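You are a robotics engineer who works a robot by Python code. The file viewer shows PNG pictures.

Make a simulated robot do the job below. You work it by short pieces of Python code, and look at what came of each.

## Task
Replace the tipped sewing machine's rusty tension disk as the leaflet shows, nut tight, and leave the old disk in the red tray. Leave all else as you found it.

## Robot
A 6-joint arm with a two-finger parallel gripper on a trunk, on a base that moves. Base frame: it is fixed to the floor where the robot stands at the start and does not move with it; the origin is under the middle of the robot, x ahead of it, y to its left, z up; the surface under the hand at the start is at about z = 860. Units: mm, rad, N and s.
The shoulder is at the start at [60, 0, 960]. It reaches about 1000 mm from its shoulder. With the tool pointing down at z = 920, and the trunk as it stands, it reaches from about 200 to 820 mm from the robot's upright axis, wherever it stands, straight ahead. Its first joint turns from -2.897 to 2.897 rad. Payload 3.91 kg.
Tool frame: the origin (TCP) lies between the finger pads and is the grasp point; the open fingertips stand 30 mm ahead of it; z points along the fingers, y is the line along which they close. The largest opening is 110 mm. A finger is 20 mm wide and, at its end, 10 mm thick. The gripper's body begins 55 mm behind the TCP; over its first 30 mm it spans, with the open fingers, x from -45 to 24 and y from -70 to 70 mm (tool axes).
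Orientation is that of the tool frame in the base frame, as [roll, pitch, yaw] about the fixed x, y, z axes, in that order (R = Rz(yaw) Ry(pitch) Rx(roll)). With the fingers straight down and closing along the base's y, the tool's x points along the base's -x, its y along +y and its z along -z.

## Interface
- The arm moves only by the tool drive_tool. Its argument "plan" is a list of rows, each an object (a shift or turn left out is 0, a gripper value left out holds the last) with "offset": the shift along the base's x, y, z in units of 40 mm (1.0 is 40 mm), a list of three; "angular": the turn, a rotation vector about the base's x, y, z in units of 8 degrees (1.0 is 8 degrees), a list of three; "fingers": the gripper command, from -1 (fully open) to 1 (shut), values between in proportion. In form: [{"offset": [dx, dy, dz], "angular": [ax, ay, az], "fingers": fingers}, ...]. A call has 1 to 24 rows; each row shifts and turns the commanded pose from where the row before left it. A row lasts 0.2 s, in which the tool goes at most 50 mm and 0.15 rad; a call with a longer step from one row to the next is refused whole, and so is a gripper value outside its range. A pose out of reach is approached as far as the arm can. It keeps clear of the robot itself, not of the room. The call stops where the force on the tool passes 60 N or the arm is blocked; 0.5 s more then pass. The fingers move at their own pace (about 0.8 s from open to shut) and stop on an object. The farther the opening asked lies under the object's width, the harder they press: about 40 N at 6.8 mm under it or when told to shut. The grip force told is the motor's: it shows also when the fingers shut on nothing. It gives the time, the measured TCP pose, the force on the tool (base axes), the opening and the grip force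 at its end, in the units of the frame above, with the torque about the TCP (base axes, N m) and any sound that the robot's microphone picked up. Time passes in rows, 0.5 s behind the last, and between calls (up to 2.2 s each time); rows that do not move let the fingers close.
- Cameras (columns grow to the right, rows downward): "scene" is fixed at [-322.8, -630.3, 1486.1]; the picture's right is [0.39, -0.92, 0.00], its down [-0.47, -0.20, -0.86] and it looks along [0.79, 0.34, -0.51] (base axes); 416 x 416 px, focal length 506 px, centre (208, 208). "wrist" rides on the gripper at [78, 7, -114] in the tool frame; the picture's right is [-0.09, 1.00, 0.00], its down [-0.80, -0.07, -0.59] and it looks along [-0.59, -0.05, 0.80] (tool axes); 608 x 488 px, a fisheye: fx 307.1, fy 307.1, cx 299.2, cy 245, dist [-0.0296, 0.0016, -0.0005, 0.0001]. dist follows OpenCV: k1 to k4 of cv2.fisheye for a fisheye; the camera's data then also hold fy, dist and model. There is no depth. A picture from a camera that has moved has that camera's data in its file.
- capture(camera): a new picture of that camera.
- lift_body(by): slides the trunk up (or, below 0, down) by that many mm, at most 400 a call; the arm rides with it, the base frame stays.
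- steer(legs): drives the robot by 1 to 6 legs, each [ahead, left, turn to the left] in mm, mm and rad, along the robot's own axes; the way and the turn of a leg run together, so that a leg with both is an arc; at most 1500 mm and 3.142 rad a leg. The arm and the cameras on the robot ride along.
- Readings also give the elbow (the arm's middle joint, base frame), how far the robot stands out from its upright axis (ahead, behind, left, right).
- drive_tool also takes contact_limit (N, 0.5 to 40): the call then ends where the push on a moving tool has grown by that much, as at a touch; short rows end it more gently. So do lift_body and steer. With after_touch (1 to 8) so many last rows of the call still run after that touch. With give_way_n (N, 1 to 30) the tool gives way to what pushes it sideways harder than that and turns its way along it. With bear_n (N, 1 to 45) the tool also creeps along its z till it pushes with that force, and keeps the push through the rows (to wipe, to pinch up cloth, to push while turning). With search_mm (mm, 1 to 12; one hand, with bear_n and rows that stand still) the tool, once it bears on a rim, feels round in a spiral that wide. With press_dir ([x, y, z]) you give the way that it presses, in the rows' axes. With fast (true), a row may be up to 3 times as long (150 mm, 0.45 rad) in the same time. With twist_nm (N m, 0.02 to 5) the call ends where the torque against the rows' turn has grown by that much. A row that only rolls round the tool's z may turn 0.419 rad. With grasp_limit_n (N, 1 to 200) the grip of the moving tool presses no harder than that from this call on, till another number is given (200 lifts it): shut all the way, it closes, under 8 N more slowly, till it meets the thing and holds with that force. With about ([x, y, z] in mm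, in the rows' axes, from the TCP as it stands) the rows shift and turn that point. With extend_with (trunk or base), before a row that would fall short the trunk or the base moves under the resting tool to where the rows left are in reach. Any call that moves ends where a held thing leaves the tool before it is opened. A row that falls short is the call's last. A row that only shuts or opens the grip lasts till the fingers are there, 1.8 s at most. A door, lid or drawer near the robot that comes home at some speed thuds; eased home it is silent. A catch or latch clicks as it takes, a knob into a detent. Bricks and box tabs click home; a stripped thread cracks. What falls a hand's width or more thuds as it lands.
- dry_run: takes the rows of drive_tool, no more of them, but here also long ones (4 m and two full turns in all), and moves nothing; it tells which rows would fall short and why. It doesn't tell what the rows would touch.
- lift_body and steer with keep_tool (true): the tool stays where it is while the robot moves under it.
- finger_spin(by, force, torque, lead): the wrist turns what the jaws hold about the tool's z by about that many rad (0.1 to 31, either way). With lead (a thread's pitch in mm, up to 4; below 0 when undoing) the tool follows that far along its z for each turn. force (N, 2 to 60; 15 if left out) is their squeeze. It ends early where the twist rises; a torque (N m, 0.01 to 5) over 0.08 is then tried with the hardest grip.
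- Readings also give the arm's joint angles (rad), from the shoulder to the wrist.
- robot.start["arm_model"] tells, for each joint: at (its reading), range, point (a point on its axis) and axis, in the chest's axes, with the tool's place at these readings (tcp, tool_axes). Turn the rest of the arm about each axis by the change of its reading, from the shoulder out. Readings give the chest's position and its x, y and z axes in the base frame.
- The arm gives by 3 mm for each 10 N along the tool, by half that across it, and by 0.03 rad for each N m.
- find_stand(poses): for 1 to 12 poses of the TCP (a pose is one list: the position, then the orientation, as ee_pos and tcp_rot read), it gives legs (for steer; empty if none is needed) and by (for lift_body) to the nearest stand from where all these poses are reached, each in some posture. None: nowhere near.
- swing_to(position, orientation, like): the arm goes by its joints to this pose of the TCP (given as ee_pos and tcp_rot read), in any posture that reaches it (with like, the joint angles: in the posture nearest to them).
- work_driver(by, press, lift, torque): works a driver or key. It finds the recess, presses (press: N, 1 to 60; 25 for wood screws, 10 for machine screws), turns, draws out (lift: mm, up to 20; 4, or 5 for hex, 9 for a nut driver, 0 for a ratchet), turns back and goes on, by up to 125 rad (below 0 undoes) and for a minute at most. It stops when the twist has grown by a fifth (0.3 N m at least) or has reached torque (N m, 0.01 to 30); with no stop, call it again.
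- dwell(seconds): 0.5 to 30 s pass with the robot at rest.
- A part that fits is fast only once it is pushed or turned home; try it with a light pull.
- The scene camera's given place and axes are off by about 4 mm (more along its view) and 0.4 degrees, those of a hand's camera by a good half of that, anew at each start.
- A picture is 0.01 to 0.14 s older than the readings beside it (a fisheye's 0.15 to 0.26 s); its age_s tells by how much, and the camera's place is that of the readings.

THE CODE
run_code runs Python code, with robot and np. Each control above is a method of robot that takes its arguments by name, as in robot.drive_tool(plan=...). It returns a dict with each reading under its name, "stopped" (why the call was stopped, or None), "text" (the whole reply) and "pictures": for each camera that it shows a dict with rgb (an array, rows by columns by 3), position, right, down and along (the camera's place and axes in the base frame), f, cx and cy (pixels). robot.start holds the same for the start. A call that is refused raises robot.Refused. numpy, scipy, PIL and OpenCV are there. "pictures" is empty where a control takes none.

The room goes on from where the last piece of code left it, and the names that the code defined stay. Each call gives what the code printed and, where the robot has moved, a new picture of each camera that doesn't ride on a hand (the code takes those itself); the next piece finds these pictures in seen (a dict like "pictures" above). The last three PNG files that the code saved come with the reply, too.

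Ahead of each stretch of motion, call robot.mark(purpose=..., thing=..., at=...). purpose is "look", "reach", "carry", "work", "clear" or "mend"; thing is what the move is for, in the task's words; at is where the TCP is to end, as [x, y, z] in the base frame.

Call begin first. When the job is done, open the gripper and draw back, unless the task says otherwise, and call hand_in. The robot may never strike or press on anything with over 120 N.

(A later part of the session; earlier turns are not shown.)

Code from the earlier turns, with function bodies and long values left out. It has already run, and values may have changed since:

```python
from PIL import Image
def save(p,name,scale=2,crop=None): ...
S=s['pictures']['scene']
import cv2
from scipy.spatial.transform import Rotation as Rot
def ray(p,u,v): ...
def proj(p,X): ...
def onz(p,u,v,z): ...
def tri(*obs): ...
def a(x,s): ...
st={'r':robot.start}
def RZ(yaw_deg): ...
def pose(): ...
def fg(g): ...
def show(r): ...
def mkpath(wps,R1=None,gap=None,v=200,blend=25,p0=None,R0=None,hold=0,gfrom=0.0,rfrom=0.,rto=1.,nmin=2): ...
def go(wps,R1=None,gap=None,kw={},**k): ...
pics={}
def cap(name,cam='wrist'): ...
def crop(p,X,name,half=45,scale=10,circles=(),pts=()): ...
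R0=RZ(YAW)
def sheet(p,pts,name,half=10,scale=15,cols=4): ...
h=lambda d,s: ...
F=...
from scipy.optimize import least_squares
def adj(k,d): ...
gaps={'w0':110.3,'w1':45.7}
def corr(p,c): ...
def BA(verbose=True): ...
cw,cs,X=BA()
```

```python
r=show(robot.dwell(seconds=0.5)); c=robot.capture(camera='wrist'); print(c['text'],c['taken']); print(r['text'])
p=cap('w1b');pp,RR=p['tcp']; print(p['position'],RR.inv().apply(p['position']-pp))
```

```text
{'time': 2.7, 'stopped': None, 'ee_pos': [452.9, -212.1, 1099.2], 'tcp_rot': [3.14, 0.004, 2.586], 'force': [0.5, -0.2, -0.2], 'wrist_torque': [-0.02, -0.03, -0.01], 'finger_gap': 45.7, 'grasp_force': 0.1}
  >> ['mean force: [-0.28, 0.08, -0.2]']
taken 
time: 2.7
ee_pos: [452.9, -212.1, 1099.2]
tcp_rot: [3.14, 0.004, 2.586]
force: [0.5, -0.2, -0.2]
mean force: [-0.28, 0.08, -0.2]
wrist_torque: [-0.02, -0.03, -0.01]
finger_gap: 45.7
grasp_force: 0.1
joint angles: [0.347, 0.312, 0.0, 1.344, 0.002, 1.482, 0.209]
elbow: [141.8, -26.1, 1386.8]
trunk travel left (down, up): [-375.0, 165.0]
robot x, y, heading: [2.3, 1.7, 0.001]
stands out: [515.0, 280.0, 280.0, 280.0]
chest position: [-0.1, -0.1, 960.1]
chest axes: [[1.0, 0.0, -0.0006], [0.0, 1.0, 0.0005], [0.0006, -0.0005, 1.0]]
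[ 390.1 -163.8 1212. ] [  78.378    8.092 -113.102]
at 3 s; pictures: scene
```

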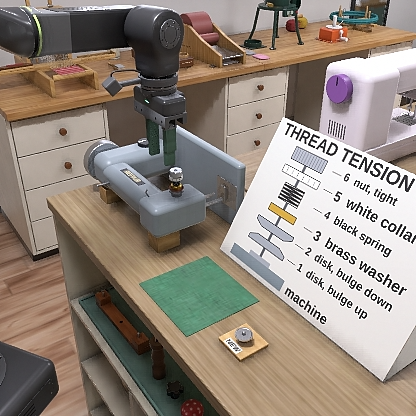

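```python
def Bof(p):
    B=np.stack([p['right'],p['down'],p['along']],1);U,_,Vt=np.linalg.svd(B);return Rot.from_matrix(U@Vt)
Bm=Rot.concatenate([pics[k]['tcp'][1].inv()*Bof(pics[k]) for k in('w0','w1','w1b')]).mean()
mm=np.array([77.7,7.2,-113.8])
def toolof(p):
    R=Bof(p)*Bm.inv(); return p['position']-R.apply(mm),R
for k in('w0','w1','w1b'):
    pics[k]['read']=pics[k]['tcp']; pics[k]['tcp']=toolof(pics[k]); print(pics[k]['tcp'][0],pics[k]['tcp'][1].as_euler('xyz'))
def cap(name,cam='wrist'):
    p=robot.capture(camera=cam)['pictures'][cam]; p['read']=pose()
    if cam=='wrist': p['tcp']=toolof(p)
    pics[name]=p; return p
cw,cs,X=BA()
C=X['nut']
def stackov(k,L,name,half=30,scale=15,C=None):
    C=X['nut'] if C is None else C
    p=pics[k]; q=corr(p,cw if p.get('model')=='fisheye' else cs)
    cols=[(255,0,0),(0,255,0),(0,0,255),(255,255,0),(0,255,255),(255,0,255)]
    return crop(q,[C[0],C[1],np.mean([l[0] for l in L])],name,half,scale,[([C[0],C[1],z],r_,cols[i%6]) for i,(z,r_) in enumerate(L)])
z=C[2]
L=[(z,12),(z-10,12),(z-18,13),(z-33,11),(z-38,15),(z-48,15)]
stackov('w0',L,'a.png');stackov('w1',L,'b.png',36,12);stackov('s',L,'c.png',20,22)
```

```text
[ 372.872 -232.706 1153.612] [ 3.141  0.001 -3.141]
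[ 452.704 -211.098 1098.441] [3.141 0.003 2.584]
[ 452.646 -211.07  1098.452] [3.14  0.003 2.585]
cw [ 1.546  0.468  3.073 -0.029  0.247 -0.002] [0.546 0.812 0.762 0.138 0.146 0.127] 
cs [ 1.081  2.207  3.288 -0.389  0.212 -0.015] xt,zt [ 9.8   29.967] cost 9.818957757118246
corner [531.727 162.663 857.015] [1.901 3.656 3.319] {'w0': [0.1, -0.0], 'w1': [-0.1, 0.1], 's': [-0.0, -0.1]}
leafl [ 488.537 -318.758  864.36 ] [1.313 0.867 2.633] {'w0': [-0.0, 0.0], 's': [-0.0, 0.0]}
leafr [ 265.155 -673.376  861.76 ] [1.436 2.291 2.643] {'w0': [-0.2, -0.1], 'w1': [0.2, 0.3], 's': [-0.2, 0.1]}
m1 [ 326.687 -215.885  859.369] [0.985 0.717 1.988] {'w0': [0.0, -0.2], 'w1': [0.0, 0.2], 's': [-0.1, -0.1]}
m2 [ 461.569 -301.035  859.454] [0.73  0.728 2.006] {'w0': [-0.0, -0.0], 'w1': [0.2, -0.2], 's': [0.6, 0.2]}
m3 [ 371.03  -444.184  859.317] [0.92  1.106 2.014] {'w0': [0.0, 0.1], 'w1': [-0.3, -0.2], 's': [0.1, -0.4]}
m4 [ 236.342 -359.122  859.404] [1.293 0.895 1.992] {'w0': [0.0, -0.0], 'w1': [0.0, 0.0], 's': [0.0, 0.1]}
new [ 261.115 -450.805  879.063] [1.219 1.201 2.099] {'w0': [0.1, -0.3], 'w1': [0.0, 0.3], 's': [0.0, -0.0]}
nut [ 488.615 -221.968 1029.078] [0.8   0.51  1.451] {'w0': [0.2, -0.2], 'w1': [-0.0, 0.2], 's': [-0.0, 0.1]}
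pin [508.209 -13.131 940.617] [1.466 2.022 2.738] {'w0': [-0.2, 0.4], 'w1': [0.0, -0.2], 's': [-0.1, 0.1]}
{('w0', 'fl'): [-0.2, -0.0], ('w0', 'fr'): [0.1, 0.0], ('w1', 'fl'): [1.2, -0.1], ('w1', 'fr'): [-1.1, 0.1]}
a.png box (np.int64(286), np.int64(213), np.int64(346), np.int64(273)) scale 15
b.png box (np.int64(276), np.int64(166), np.int64(348), np.int64(238)) scale 12
c.png box (np.int64(156), np.int64(161), np.int64(196), np.int64(201)) scale 22
at 3 s; pictures: a.png, b.png, c.png
```

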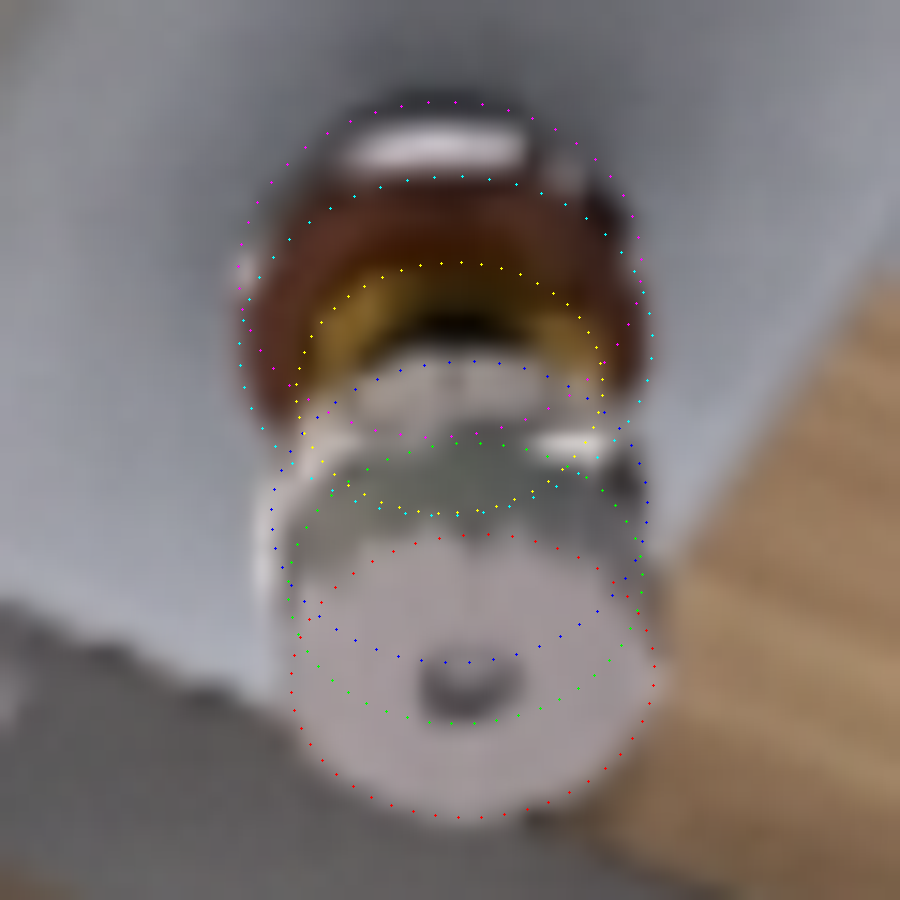

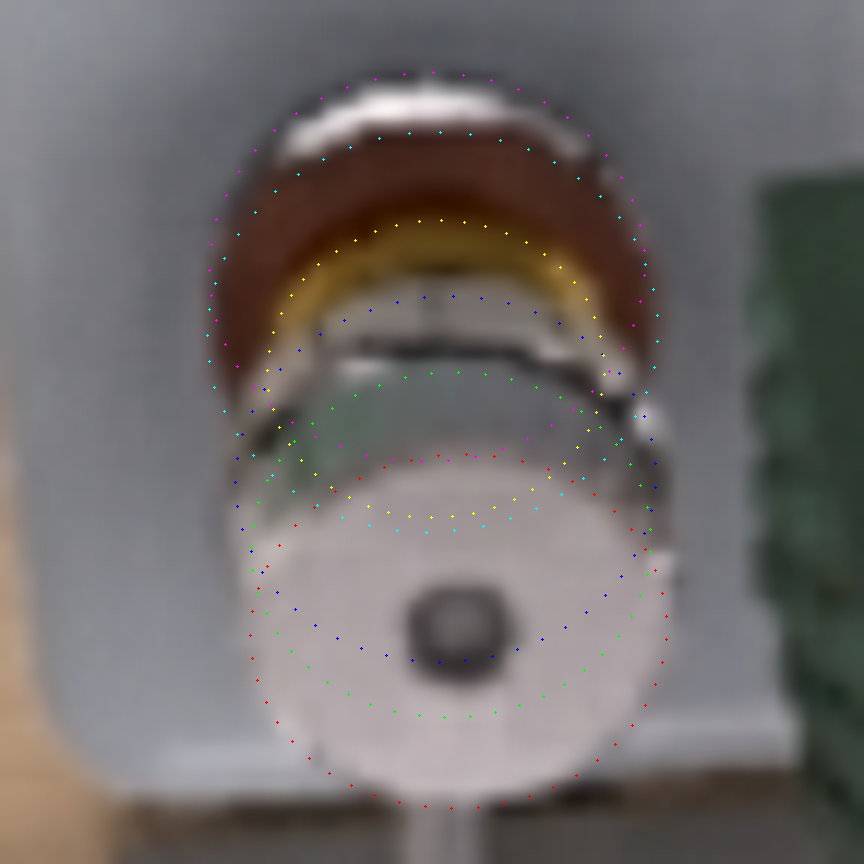

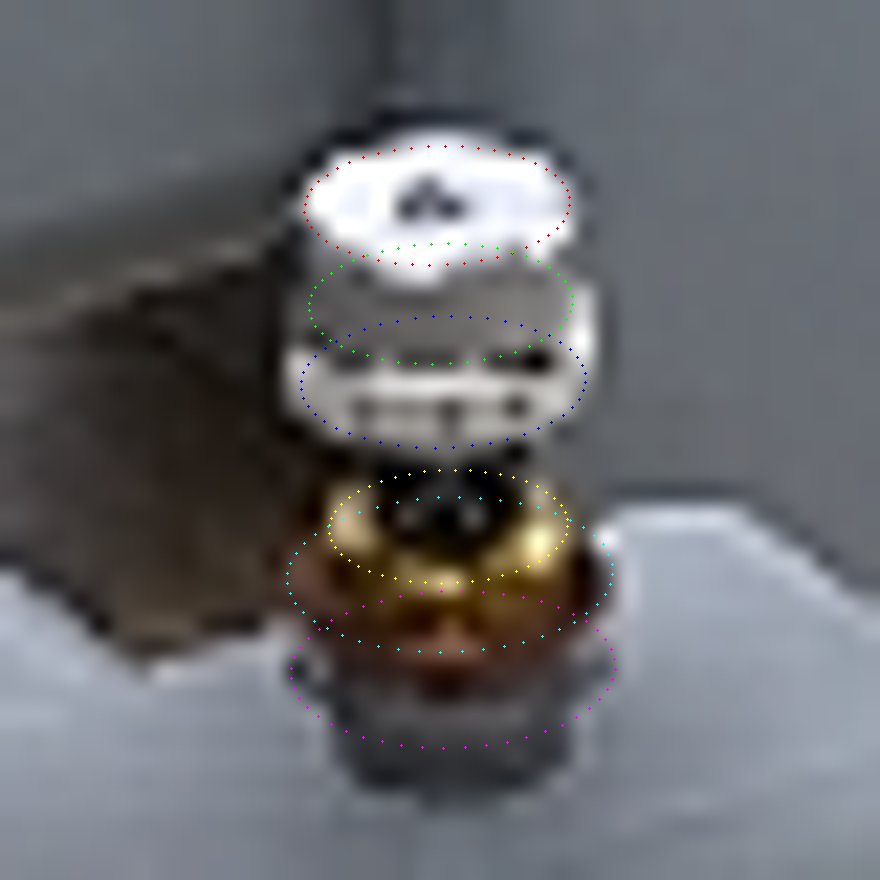

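```python
def pose():
    return toolof(robot.capture(camera='wrist')['pictures']['wrist'])
def cap(name,cam='wrist'):
    p=robot.capture(camera=cam)['pictures'][cam]
    if cam=='wrist': p['tcp']=toolof(p)
    pics[name]=p; return p
def where():
    p,R=pose(); print('cam-tcp',p.round(2),'rot err(deg)',np.degrees((R*R0.inv()).as_rotvec()).round(2)); return p
stud=np.array([488.6,-222.0,0])
U=lambda z:np.array([0,0,float(z)])
robot.mark(purpose='reach',thing='tension nut',at=list(stud+U(1052)))
go([stud+U(1080),stud+U(1052)],R0,gap=38,v=100,blend=20)
where()
p=cap('w2'); save(p,'w.png',2); stackov('w2',L[:3],'b.png',55,9)
F['w2']={k:tuple(proj(corr(p,cw),X[k])) for k in('nut','new','m1','m2','m3','m4','leafr','pin')}
pp,RR=p['tcp']; gaps['w2']=st['r']['finger_gap']
for f,s_ in(('fl',-1),('fr',1)): F['w2'][f]=tuple(proj(corr(p,cw),pp+RR.apply([9.8,s_*gaps['w2']/2,30])))
sheet(p,F['w2'],'a.png')
```

```text
{'time': 4.1, 'stopped': None, 'ee_pos': [487.7, -224.0, 1052.0], 'tcp_rot': [3.141, -0.001, 2.584], 'force': [-0.1, 0.6, 0.7], 'wrist_torque': [0.0, 0.0, 0.01], 'finger_gap': 37.6, 'grasp_force': 0.0}
  >> ["joints allow a turn about the tool's z of: [2.793, -3.142]"]
cam-tcp [ 486.56 -225.91 1050.95] rot err(deg) [ 0.09 -0.02  0.17]
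b.png box (np.int64(248), np.int64(144), np.int64(358), np.int64(254)) scale 9
at 4 s; pictures: scene, w.png, b.png, a.png
```

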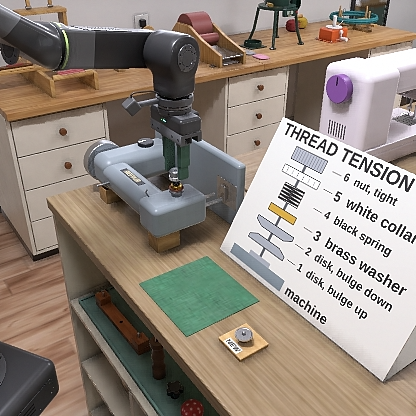

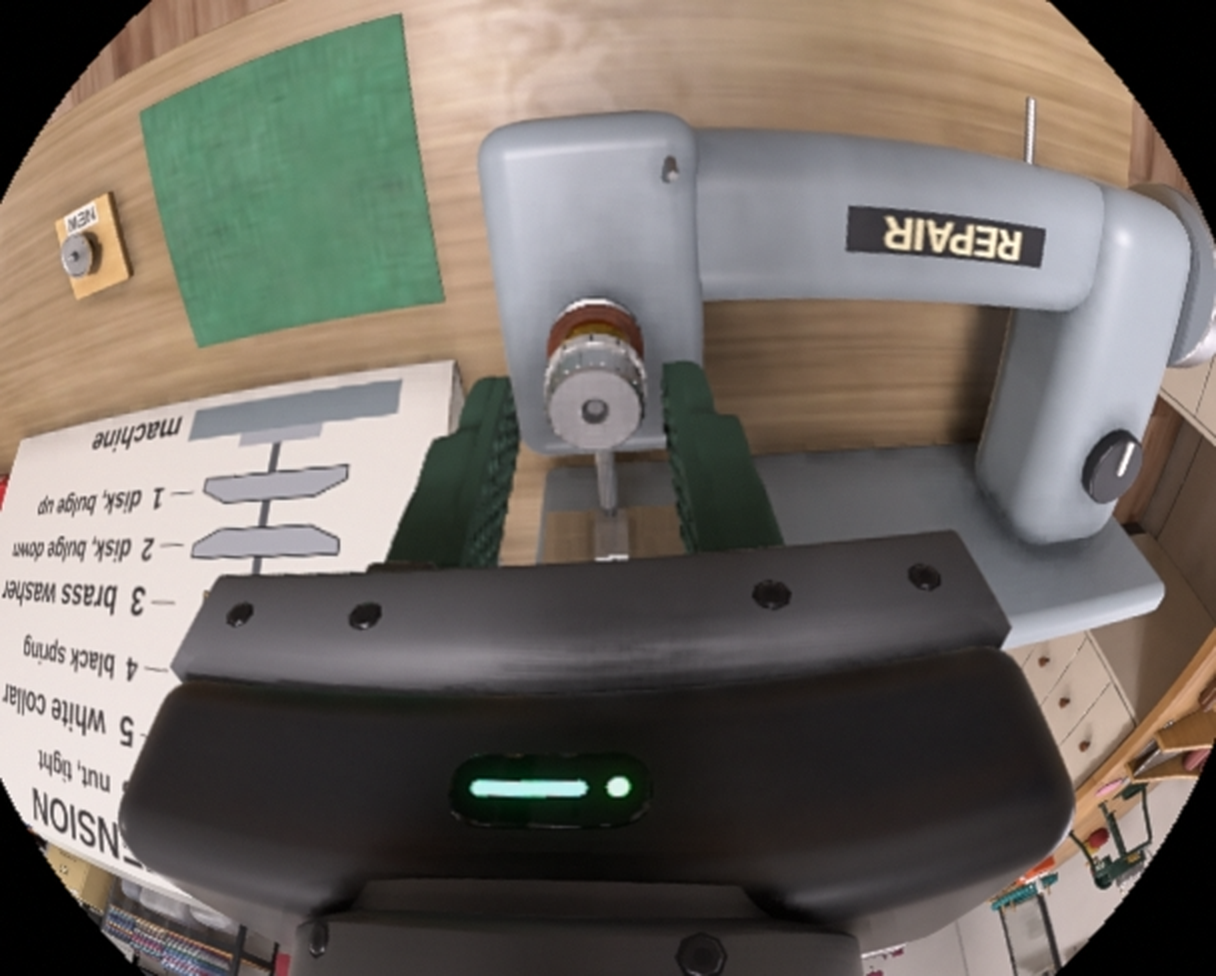

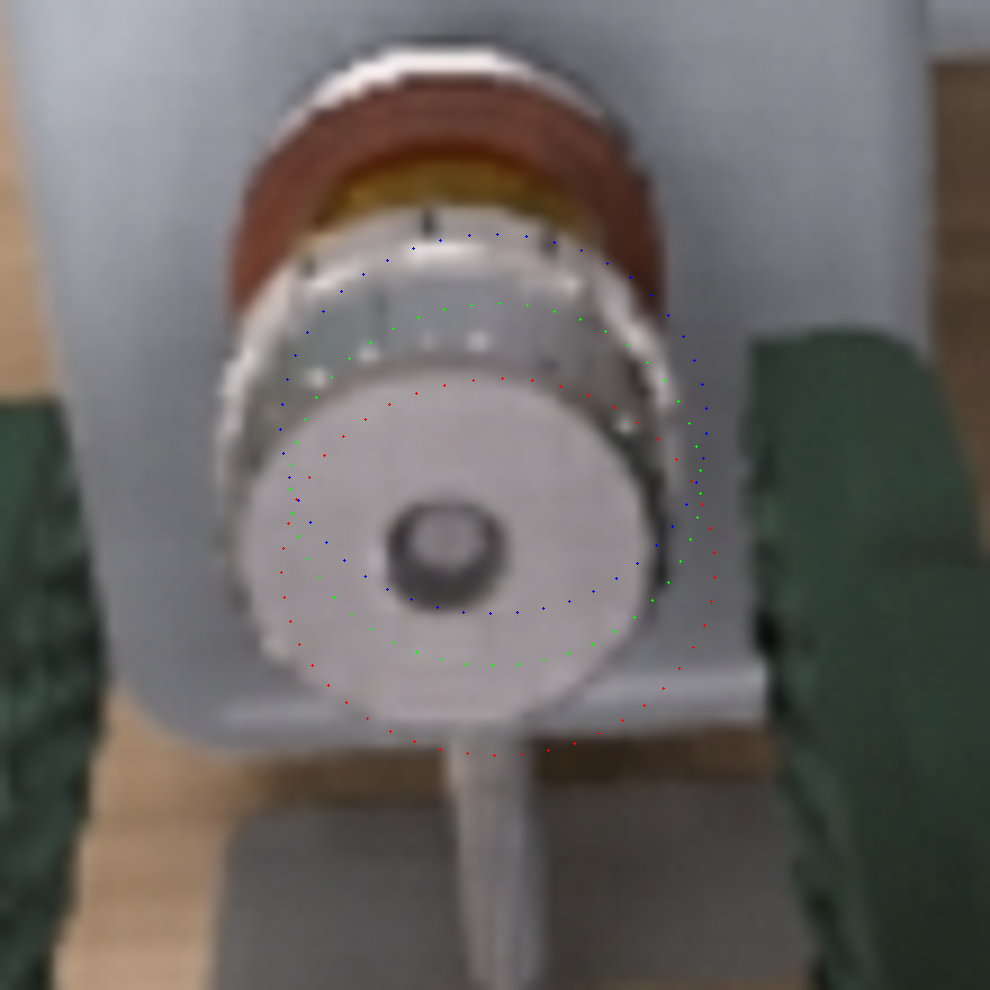

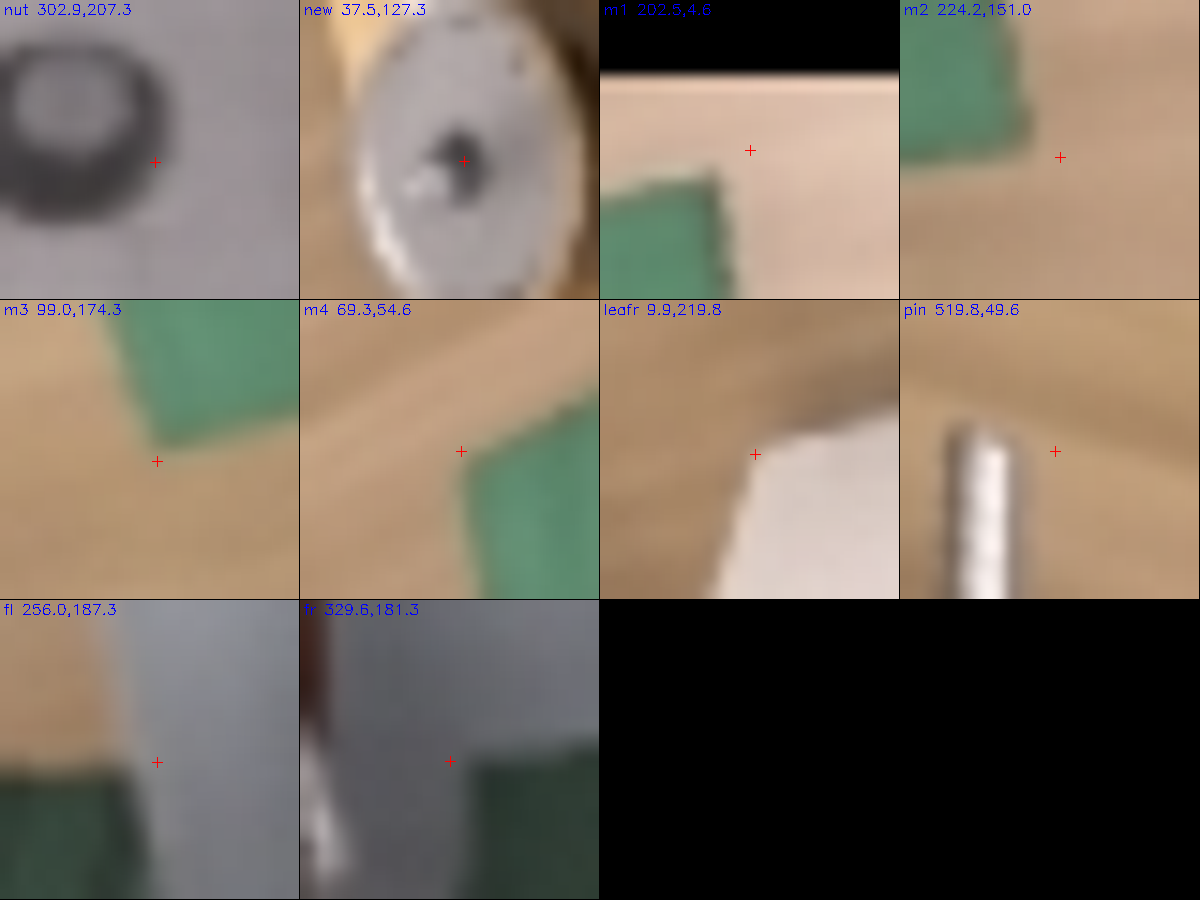

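```python
p=cap('w2b'); print(p['tcp'][0],p['age_s'])
def shift(a_,b_,box):
    A=cv2.cvtColor(a_['rgb'],7).astype(np.float32)[box[1]:box[3],box[0]:box[2]];B=cv2.cvtColor(b_['rgb'],7).astype(np.float32)[box[1]:box[3],box[0]:box[2]]
    M=np.eye(2,3,dtype=np.float32); cc,M=cv2.findTransformECC(A,B,M,cv2.MOTION_TRANSLATION,(3,100,1e-6),None,3); return M[:,2],cc
print(shift(pics['w2'],pics['w2b'],(268,140,328,235)),shift(pics['w1'],pics['w1b'],(285,165,335,240)))
adj('w2',dict(nut=(-86,-30),new=(3,4),m1=(-30,19),m2=(-28,1),m3=(-2,-7),m4=(-3,8),leafr=(-2,-2),pin=(-68,-18),fl=(-23,6),fr=(15,-4)))
reads={'w0':[371.7,-231.9,1152.8],'w1':[452.9,-212.1,1099.1],'w2':[487.7,-224.0,1052.0]}
def withpose(p,pp,RR,c):
    q=dict(p); q['position']=pp+RR.apply(mm); B=(RR*Bm).as_matrix(); q['right'],q['down'],q['along']=B.T
    return corr(q,c)
VP={}
def BA(verbose=True):
    names=sorted({n_ for k in F for n_ in F[k] if n_ not in('fl','fr')}); wk=[k for k in F if 'tcp' in pics[k] and pics[k].get('model')=='fisheye']
    X0=[X[n_] if n_ in X else tri(*[(pics[k],*F[k][n_]) for k in F if n_ in F[k]])[0] for n_ in names]
    o=15+6*len(wk)
    def res(x,det=False):
        cw,cs,xt,zt,yt=x[:6],x[6:12],x[12],x[13],x[14]; X=dict(zip(names,x[o:].reshape(-1,3))); r=[];D={};V={}
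        for k in F:
            if k in wk:
                d=x[15+6*wk.index(k):][:6]; pp=pics[k]['tcp'][0]+d[:3]; RR=Rot.from_rotvec(np.radians(d[3:]))*pics[k]['tcp'][1]
                q=withpose(pics[k],pp,RR,cw); V[k]=(pp,RR); r+=list(d[:3]/1.3)+list(d[3:]/.12)+list((pp-reads[k])/1.)
            else: q=corr(pics[k],cs)
            for n_,uv in F[k].items():
                P=pp+RR.apply([xt,(-1 if n_=='fl' else 1)*(gaps[k]/2+yt),zt]) if n_ in('fl','fr') else X[n_]
                e=proj(q,P)-uv; r+=list(e/.35); D[k,n_]=e.round(1)
        r+=list(cw[:3]/2.2)+list(cw[3:]/.25)+list(cs[:3]/np.array([4,4,8]))+list(cs[3:]/.4)+[(xt-10)/.5,(zt-30)/.3,yt/.7]
        zm=np.mean([X['m%d'%i][2] for i in(1,2,3,4)]); r+=[(X['m%d'%i][2]-zm)/.3 for i in(1,2,3,4)]
        return (np.array(r),D,X,V) if det else np.array(r)
    s=least_squares(res,np.r_[np.zeros(12),10,30,0,np.zeros(6*len(wk)),np.ravel(X0)],loss='soft_l1')
    r,D,Xn,V=res(s.x,True); sd=np.sqrt(np.diag(np.linalg.inv(s.jac.T@s.jac))); VP.update(V)
    print('cw',s.x[:6],sd[:6],'\ncs',s.x[6:12],'xt,zt,yt',s.x[12:15],'cost',s.cost)
    for i,n_ in enumerate(names): print(n_,Xn[n_].round(1),sd[o+3*i:o+3+3*i].round(1),{k:D[k,n_].tolist() for k in F if n_ in F[k]} if verbose else '')
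    print({k:v.tolist() for k,v in D.items() if k[1] in('fl','fr')})
    for k in wk: print(k,V[k][0].round(1),'cam',pics[k]['tcp'][0].round(1),'read',reads[k],'rot',np.degrees((V[k][1]*pics[k]['tcp'][1].inv()).as_rotvec()).round(2))
    return s.x[:6],s.x[6:12],Xn
cw,cs,X=BA()
print('nut in tool',VP['w2'][1].inv().apply(X['nut']-VP['w2'][0]))
```

```text
[ 486.561 -225.909 1050.946] 0.167
(array([-0.005, -0.001], dtype=float32), 0.9999108831312175) (array([-0.029, -0.049], dtype=float32), 0.9987639650919966)
cw [ 2.238  0.96  -0.038  0.005  0.038 -0.016] [0.469 0.633 0.823 0.163 0.155 0.105] 
cs [-0.749  1.256 -1.923 -0.427  0.301 -0.063] xt,zt,yt [10.027 30.006  1.032] cost 13.076997837306994
corner [530.6 163.1 857.2] [2.1 3.3 3.5] {'w0': [0.2, -0.1], 'w1': [-0.1, 0.1], 's': [0.0, -0.0]}
leafl [ 486.7 -319.5  865.5] [1.5 1.3 2.8] {'w0': [-0.0, 0.0], 's': [-0.0, 0.0]}
leafr [ 261.9 -675.   864.3] [1.7 3.2 2.7] {'w0': [-0.2, -0.0], 'w1': [-0.0, 0.3], 's': [-0.1, 0.0], 'w2': [0.2, -0.2]}
m1 [ 324.6 -216.   860.5] [1.  0.8 2.5] {'w0': [-0.1, -0.1], 'w1': [0.1, 0.1], 's': [-0.2, -0.2], 'w2': [-0.0, -0.0]}
m2 [ 459.9 -301.7  860.6] [1.1 1.1 2.5] {'w0': [-0.0, 0.1], 'w1': [0.2, -0.1], 's': [0.6, 0.1], 'w2': [-0.1, -0.1]}
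m3 [ 368.7 -445.2  860.4] [1.1 1.9 2.5] {'w0': [0.2, 0.2], 'w1': [-0.1, -0.4], 's': [0.1, -0.3], 'w2': [-0.2, 0.2]}
m4 [ 233.5 -359.7  860.6] [1.4 1.4 2.5] {'w0': [-0.1, 0.0], 'w1': [0.1, -0.2], 's': [-0.1, 0.2], 'w2': [0.0, 0.3]}
new [ 258.4 -451.8  880.6] [1.4 1.8 2.4] {'w0': [0.1, -0.1], 'w1': [0.1, 0.2], 's': [0.0, 0.0], 'w2': [-0.1, -0.0]}
nut [ 487.2 -222.  1030.5] [1.1 0.7 1.7] {'w0': [0.1, -0.1], 'w1': [-0.1, 0.1], 's': [-0.0, 0.0], 'w2': [0.1, -0.0]}
pin [506.8 -13.  941.4] [1.4 1.7 2.6] {'w0': [-0.3, 0.4], 'w1': [-0.1, -0.3], 's': [-0.1, 0.1], 'w2': [0.1, 0.0]}
{('w0', 'fl'): [-0.1, 0.0], ('w0', 'fr'): [-0.0, -0.0], ('w1', 'fl'): [-0.0, 0.0], ('w1', 'fr'): [-0.1, -0.0], ('w2', 'fl'): [0.2, -0.2], ('w2', 'fr'): [0.1, 0.2]}
w0 [ 372.2 -232.2 1153.2] cam [ 372.9 -232.7 1153.6] read [371.7, -231.9, 1152.8] rot [-0.01 -0.01 -0.02]
w1 [ 452.5 -211.9 1097.7] cam [ 452.7 -211.1 1098.4] read [452.9, -212.1, 1099.1] rot [-0.01 -0.    0.05]
w2 [ 487.7 -224.4 1052.5] cam [ 486.6 -225.9 1050.9] read [487.7, -224.0, 1052.0] rot [ 0.03  0.02 -0.  ]
nut in tool [ 1.643  1.803 21.99 ]
at 4 s; pictures: none, as the robot has not moved
```

```python
def view(k): return withpose(pics[k],*VP[k],cw) if k in VP else corr(pics[k],cs)
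def stackov(k,L,name,half=30,scale=15,C=None):
    C=X['nut'] if C is None else C
    cols=[(255,0,0),(0,255,0),(0,0,255),(255,255,0),(0,255,255),(255,0,255)]
    return crop(view(k),[C[0],C[1],np.mean([l[0] for l in L])],name,half,scale,[([C[0],C[1],z],r_,cols[i%6]) for i,(z,r_) in enumerate(L)])
z=X['nut'][2]
L=[(z,12),(z-12,12),(z-12,14),(z-18,14),(z-33,11),(z-38,15)]
stackov('w2',L,'a.png',45,12);stackov('w1',L,'b.png',36,12);stackov('s',L,'c.png',20,22)
```

```text
a.png box (np.int64(252), np.int64(144), np.int64(342), np.int64(234)) scale 12
b.png box (np.int64(277), np.int64(169), np.int64(349), np.int64(241)) scale 12
c.png box (np.int64(156), np.int64(158), np.int64(196), np.int64(198)) scale 22
at 4 s; pictures: a.png, b.png, c.png
```

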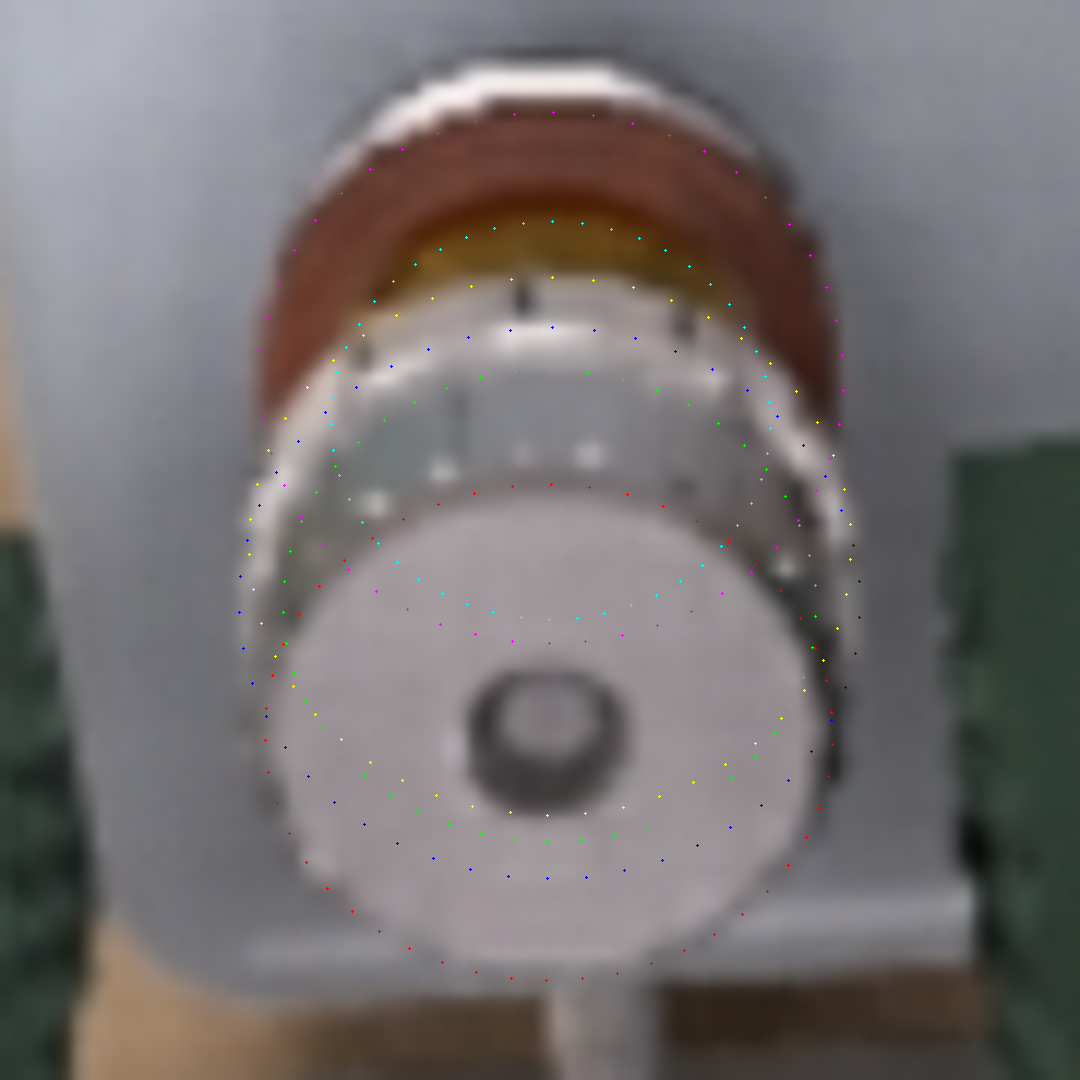

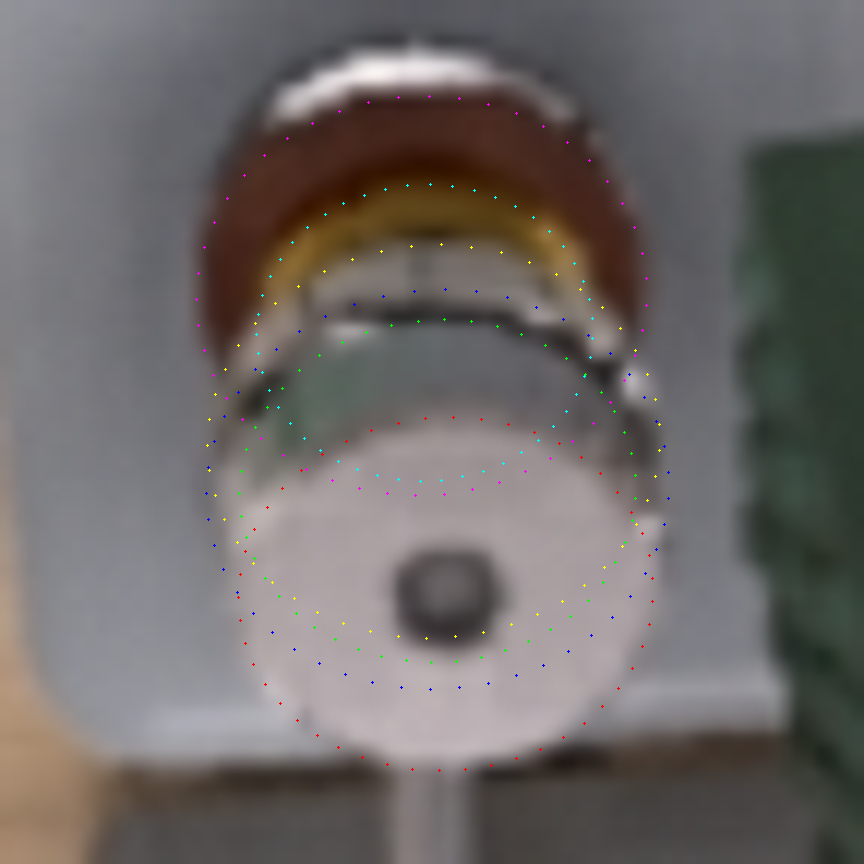

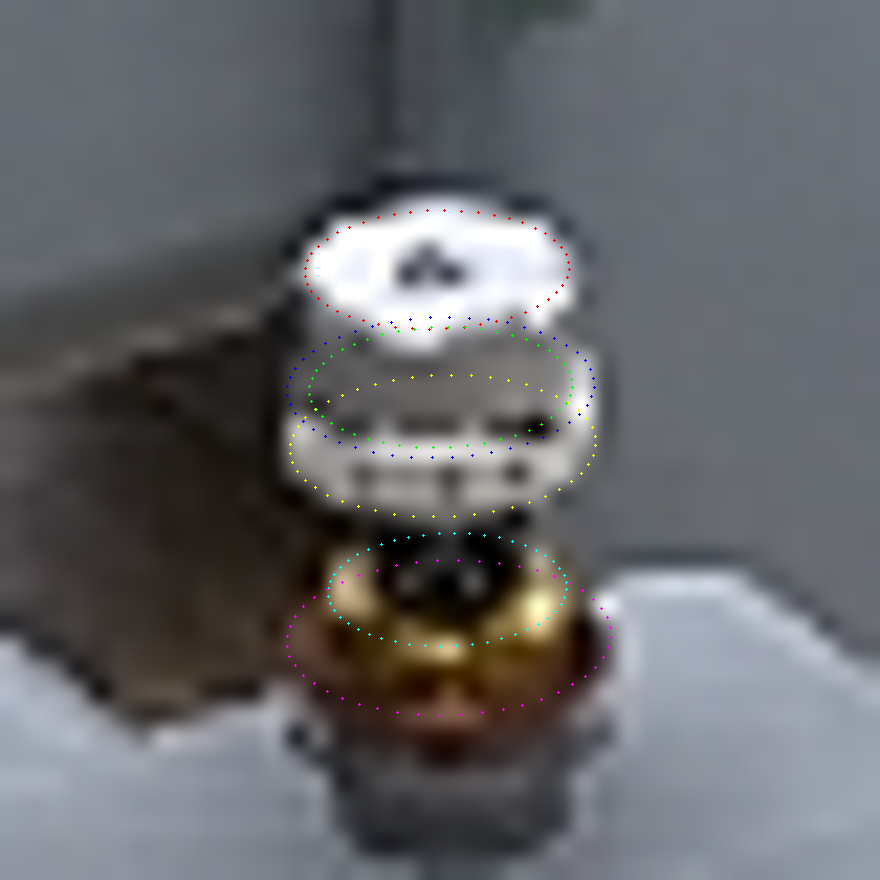

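```python
def rel(*ds,gap=None,kw={},hold=0,n=2):
    rows=[]
    for d in ds:
        for i in range(n):
            row={'offset':(np.array(d,float)/40/n).tolist()}
            if gap is not None: row['fingers']=fg(gap)
            rows.append(row)
    return show(robot.drive_tool(plan=rows+[{'offset':[0,0,0]}]*hold,**kw))
stud=np.array([487.2,-222.0,0])
robot.mark(purpose='work',thing='tension nut (undo)',at=list(stud+U(1051)))
rel([-0.4,2.3,-1.3],gap=32)
p=cap('w3'); print(shift(pics['w2'],p,(275,165,322,228)))
r=show(robot.finger_spin(by=-6.3,force=20,torque=0.6,lead=-1.0)); print(r['text'])
p=cap('w4'); save(p,'w.png',2); save(p,'a.png',7,(230,130,370,270));save(pics['w3'],'b.png',7,(230,130,370,270))
```

```text
{'time': 5.0, 'stopped': None, 'ee_pos': [485.4, -222.1, 1050.5], 'tcp_rot': [3.141, -0.003, 2.584], 'force': [-0.7, 0.1, -0.3], 'wrist_torque': [-0.01, 0.01, 0.0], 'finger_gap': 31.8, 'grasp_force': 0.1}
  >> ["joints allow a turn about the tool's z of: [2.793, -3.142]"]
(array([-1.814,  7.302], dtype=float32), 0.9325538802193679)
{'time': 37.6, 'stopped': None, 'ee_pos': [488.6, -221.5, 1051.7], 'tcp_rot': [3.141, -0.008, 2.593], 'force': [-0.8, 0.2, -0.2], 'wrist_torque': [0.01, 0.0, -0.01], 'finger_gap': 38.5, 'grasp_force': 0.1}
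  >> ['mean force: [0.32, 0.01, -0.22]', 'fingers rolled: -6.301', 'strokes: 4']
time: 37.6
ee_pos: [488.6, -221.5, 1051.7]
tcp_rot: [3.141, -0.008, 2.593]
force: [-0.8, 0.2, -0.2]
mean force: [0.32, 0.01, -0.22]
wrist_torque: [0.01, 0.0, -0.01]
finger_gap: 38.5
grasp_force: 0.1
joint angles: [0.344, 0.428, 0.0, 1.325, 0.002, 1.396, 0.204]
elbow: [185.8, -43.3, 1372.4]
trunk travel left (down, up): [-375.0, 165.0]
robot x, y, heading: [2.3, 1.7, 0.001]
stands out: [556.0, 280.0, 280.0, 283.0]
chest position: [0.1, -0.2, 960.1]
chest axes: [[1.0, 0.0, -0.0008], [0.0, 1.0, 0.0006], [0.0008, -0.0006, 1.0]]
fingers rolled: -6.301
strokes: 4
at 38 s; pictures: scene, w.png, a.png, b.png
```

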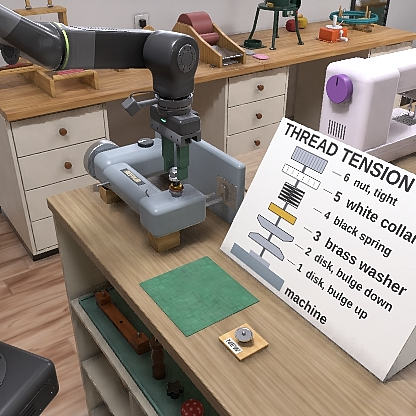

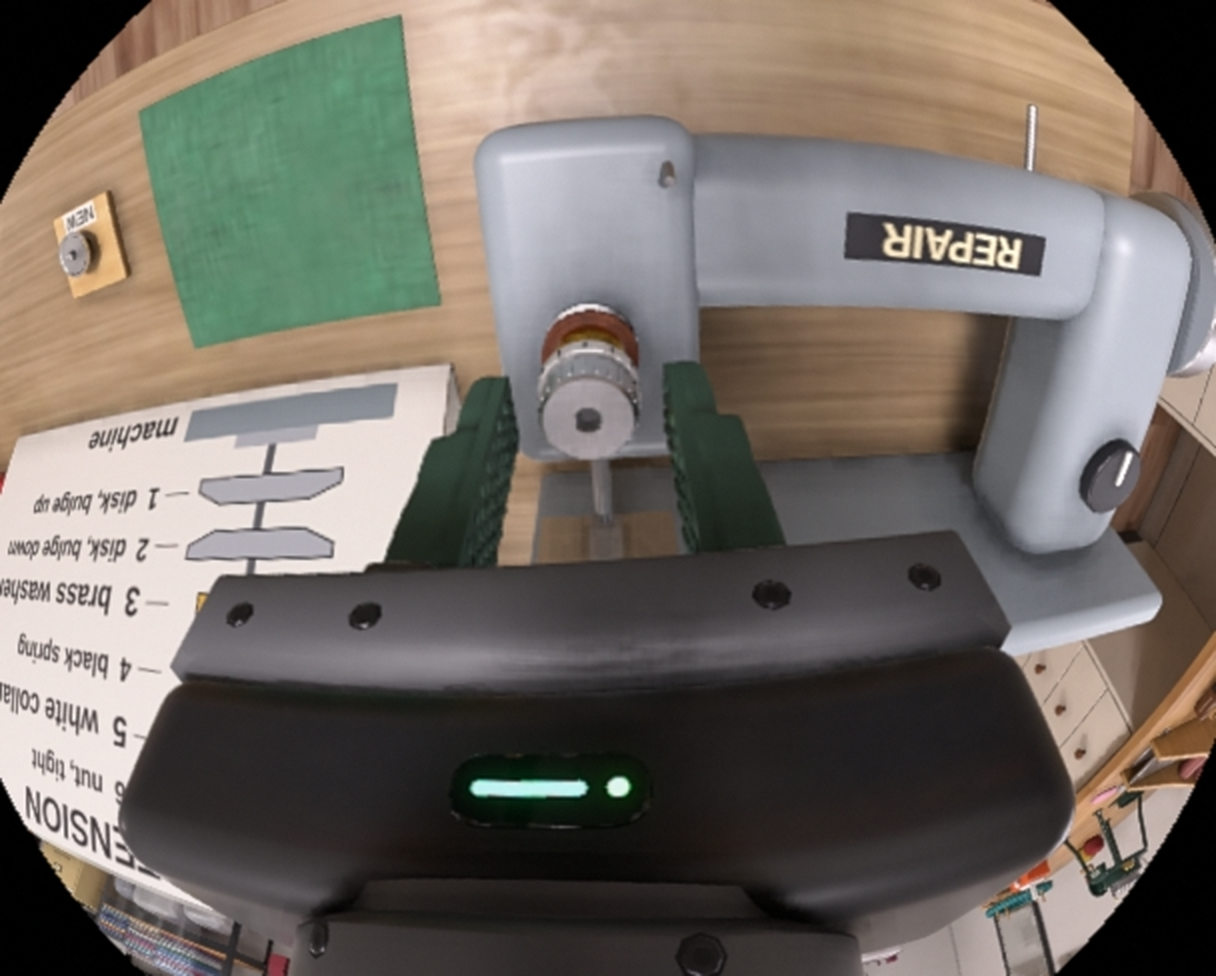

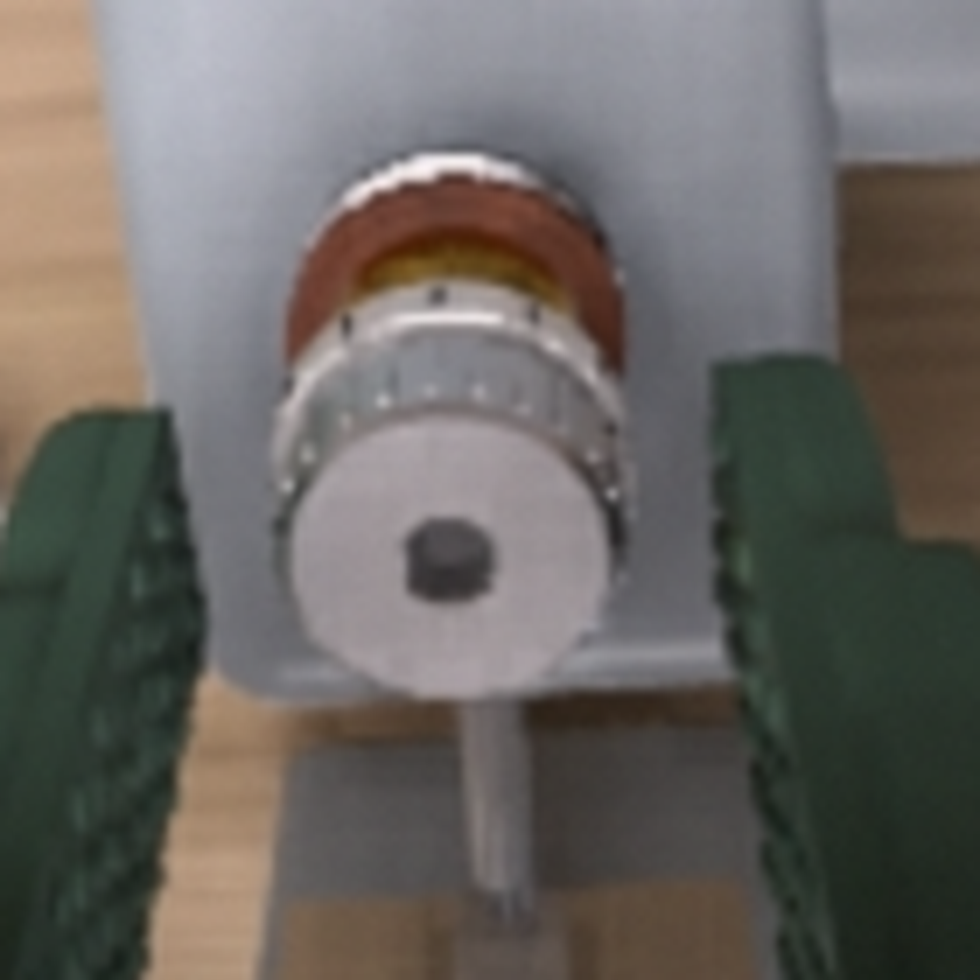

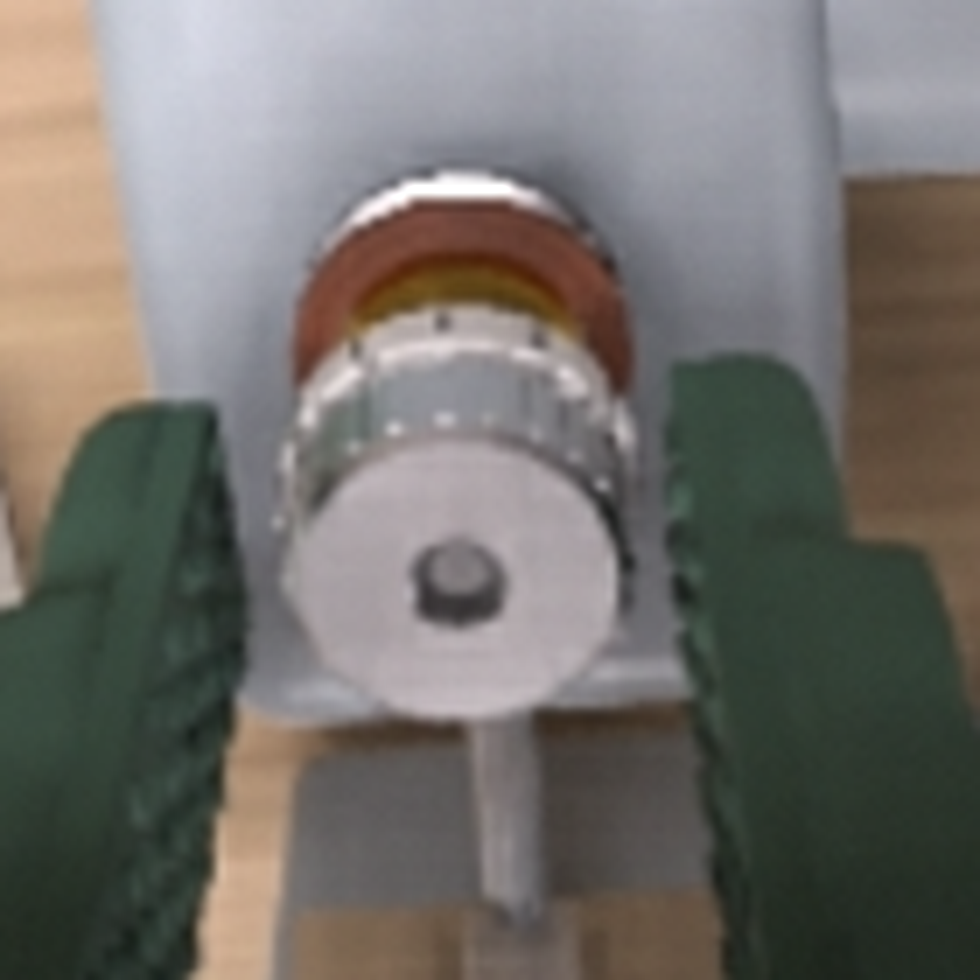

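```python
r=show(robot.finger_spin(by=-31,force=15,lead=-1.0))
p=cap('w5'); save(p,'a.png',7,(230,130,370,270)); where()
```

```text
{'time': 101.0, 'stopped': None, 'ee_pos': [487.4, -221.7, 1056.6], 'tcp_rot': [3.133, 0.007, -0.893], 'force': [0.6, 0.9, -0.8], 'wrist_torque': [0.0, 0.0, 0.0], 'finger_gap': 37.8, 'grasp_force': 0.0}
  >> ['mean force: [0.5, 0.19, -0.14]', 'fingers rolled: -15.359', 'strokes: 6']
cam-tcp [ 487.78 -222.46 1057.83] rot err(deg) [  0.97  -0.13 160.84]
at 101 s; pictures: scene, a.png
```

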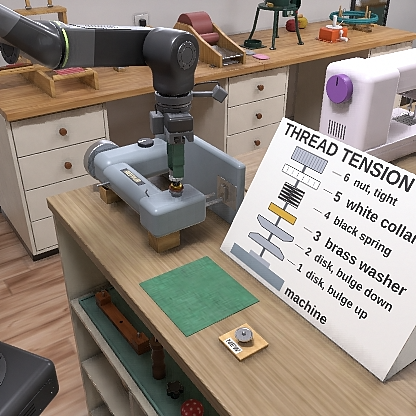

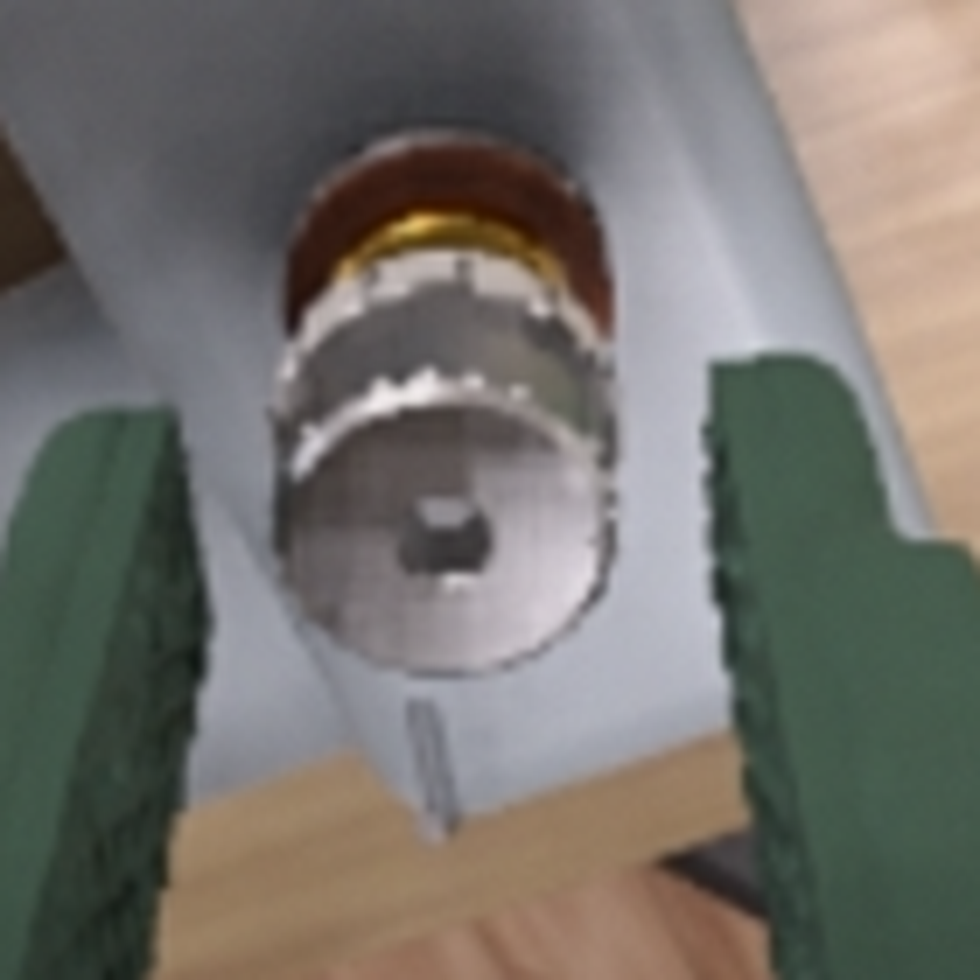

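```python
print(st['r']['text'])
TC=withpose(pics['w2'],np.zeros(3),Rot.identity(),cw)   # camera in the tool frame
def intool(u,v,z):
    o,d=ray(TC,u,v); return o+d*(z-o[2])/d[2]
for k,(u,v),z in(('w3',(459,580),20.3),('w4',(450,560),20.5),('w5',(446,537),23)):
    print(k,intool(230+a(u,7),130+a(v,7),z))
save(pics['w5'],'w.png',2)
```

```text
time: 101.0
ee_pos: [487.4, -221.7, 1056.6]
tcp_rot: [3.133, 0.007, -0.893]
force: [0.6, 0.9, -0.8]
mean force: [0.5, 0.19, -0.14]
wrist_torque: [0.0, 0.0, 0.0]
finger_gap: 37.8
grasp_force: 0.0
joint angles: [0.342, 0.426, 0.0, 1.314, -0.002, 1.412, -2.592]
elbow: [185.2, -43.3, 1372.5]
trunk travel left (down, up): [-375.0, 165.0]
robot x, y, heading: [2.3, 1.7, 0.001]
stands out: [556.0, 280.0, 280.0, 313.0]
chest position: [0.1, -0.2, 960.1]
chest axes: [[1.0, 0.0, -0.0008], [0.0, 1.0, 0.0006], [0.0008, -0.0006, 1.0]]
fingers rolled: -15.359
strokes: 6
w3 [-1.454  0.459 20.3  ]
w4 [ 0.157 -0.042 20.5  ]
w5 [ 0.696 -0.319 23.   ]
at 101 s; pictures: w.png
```

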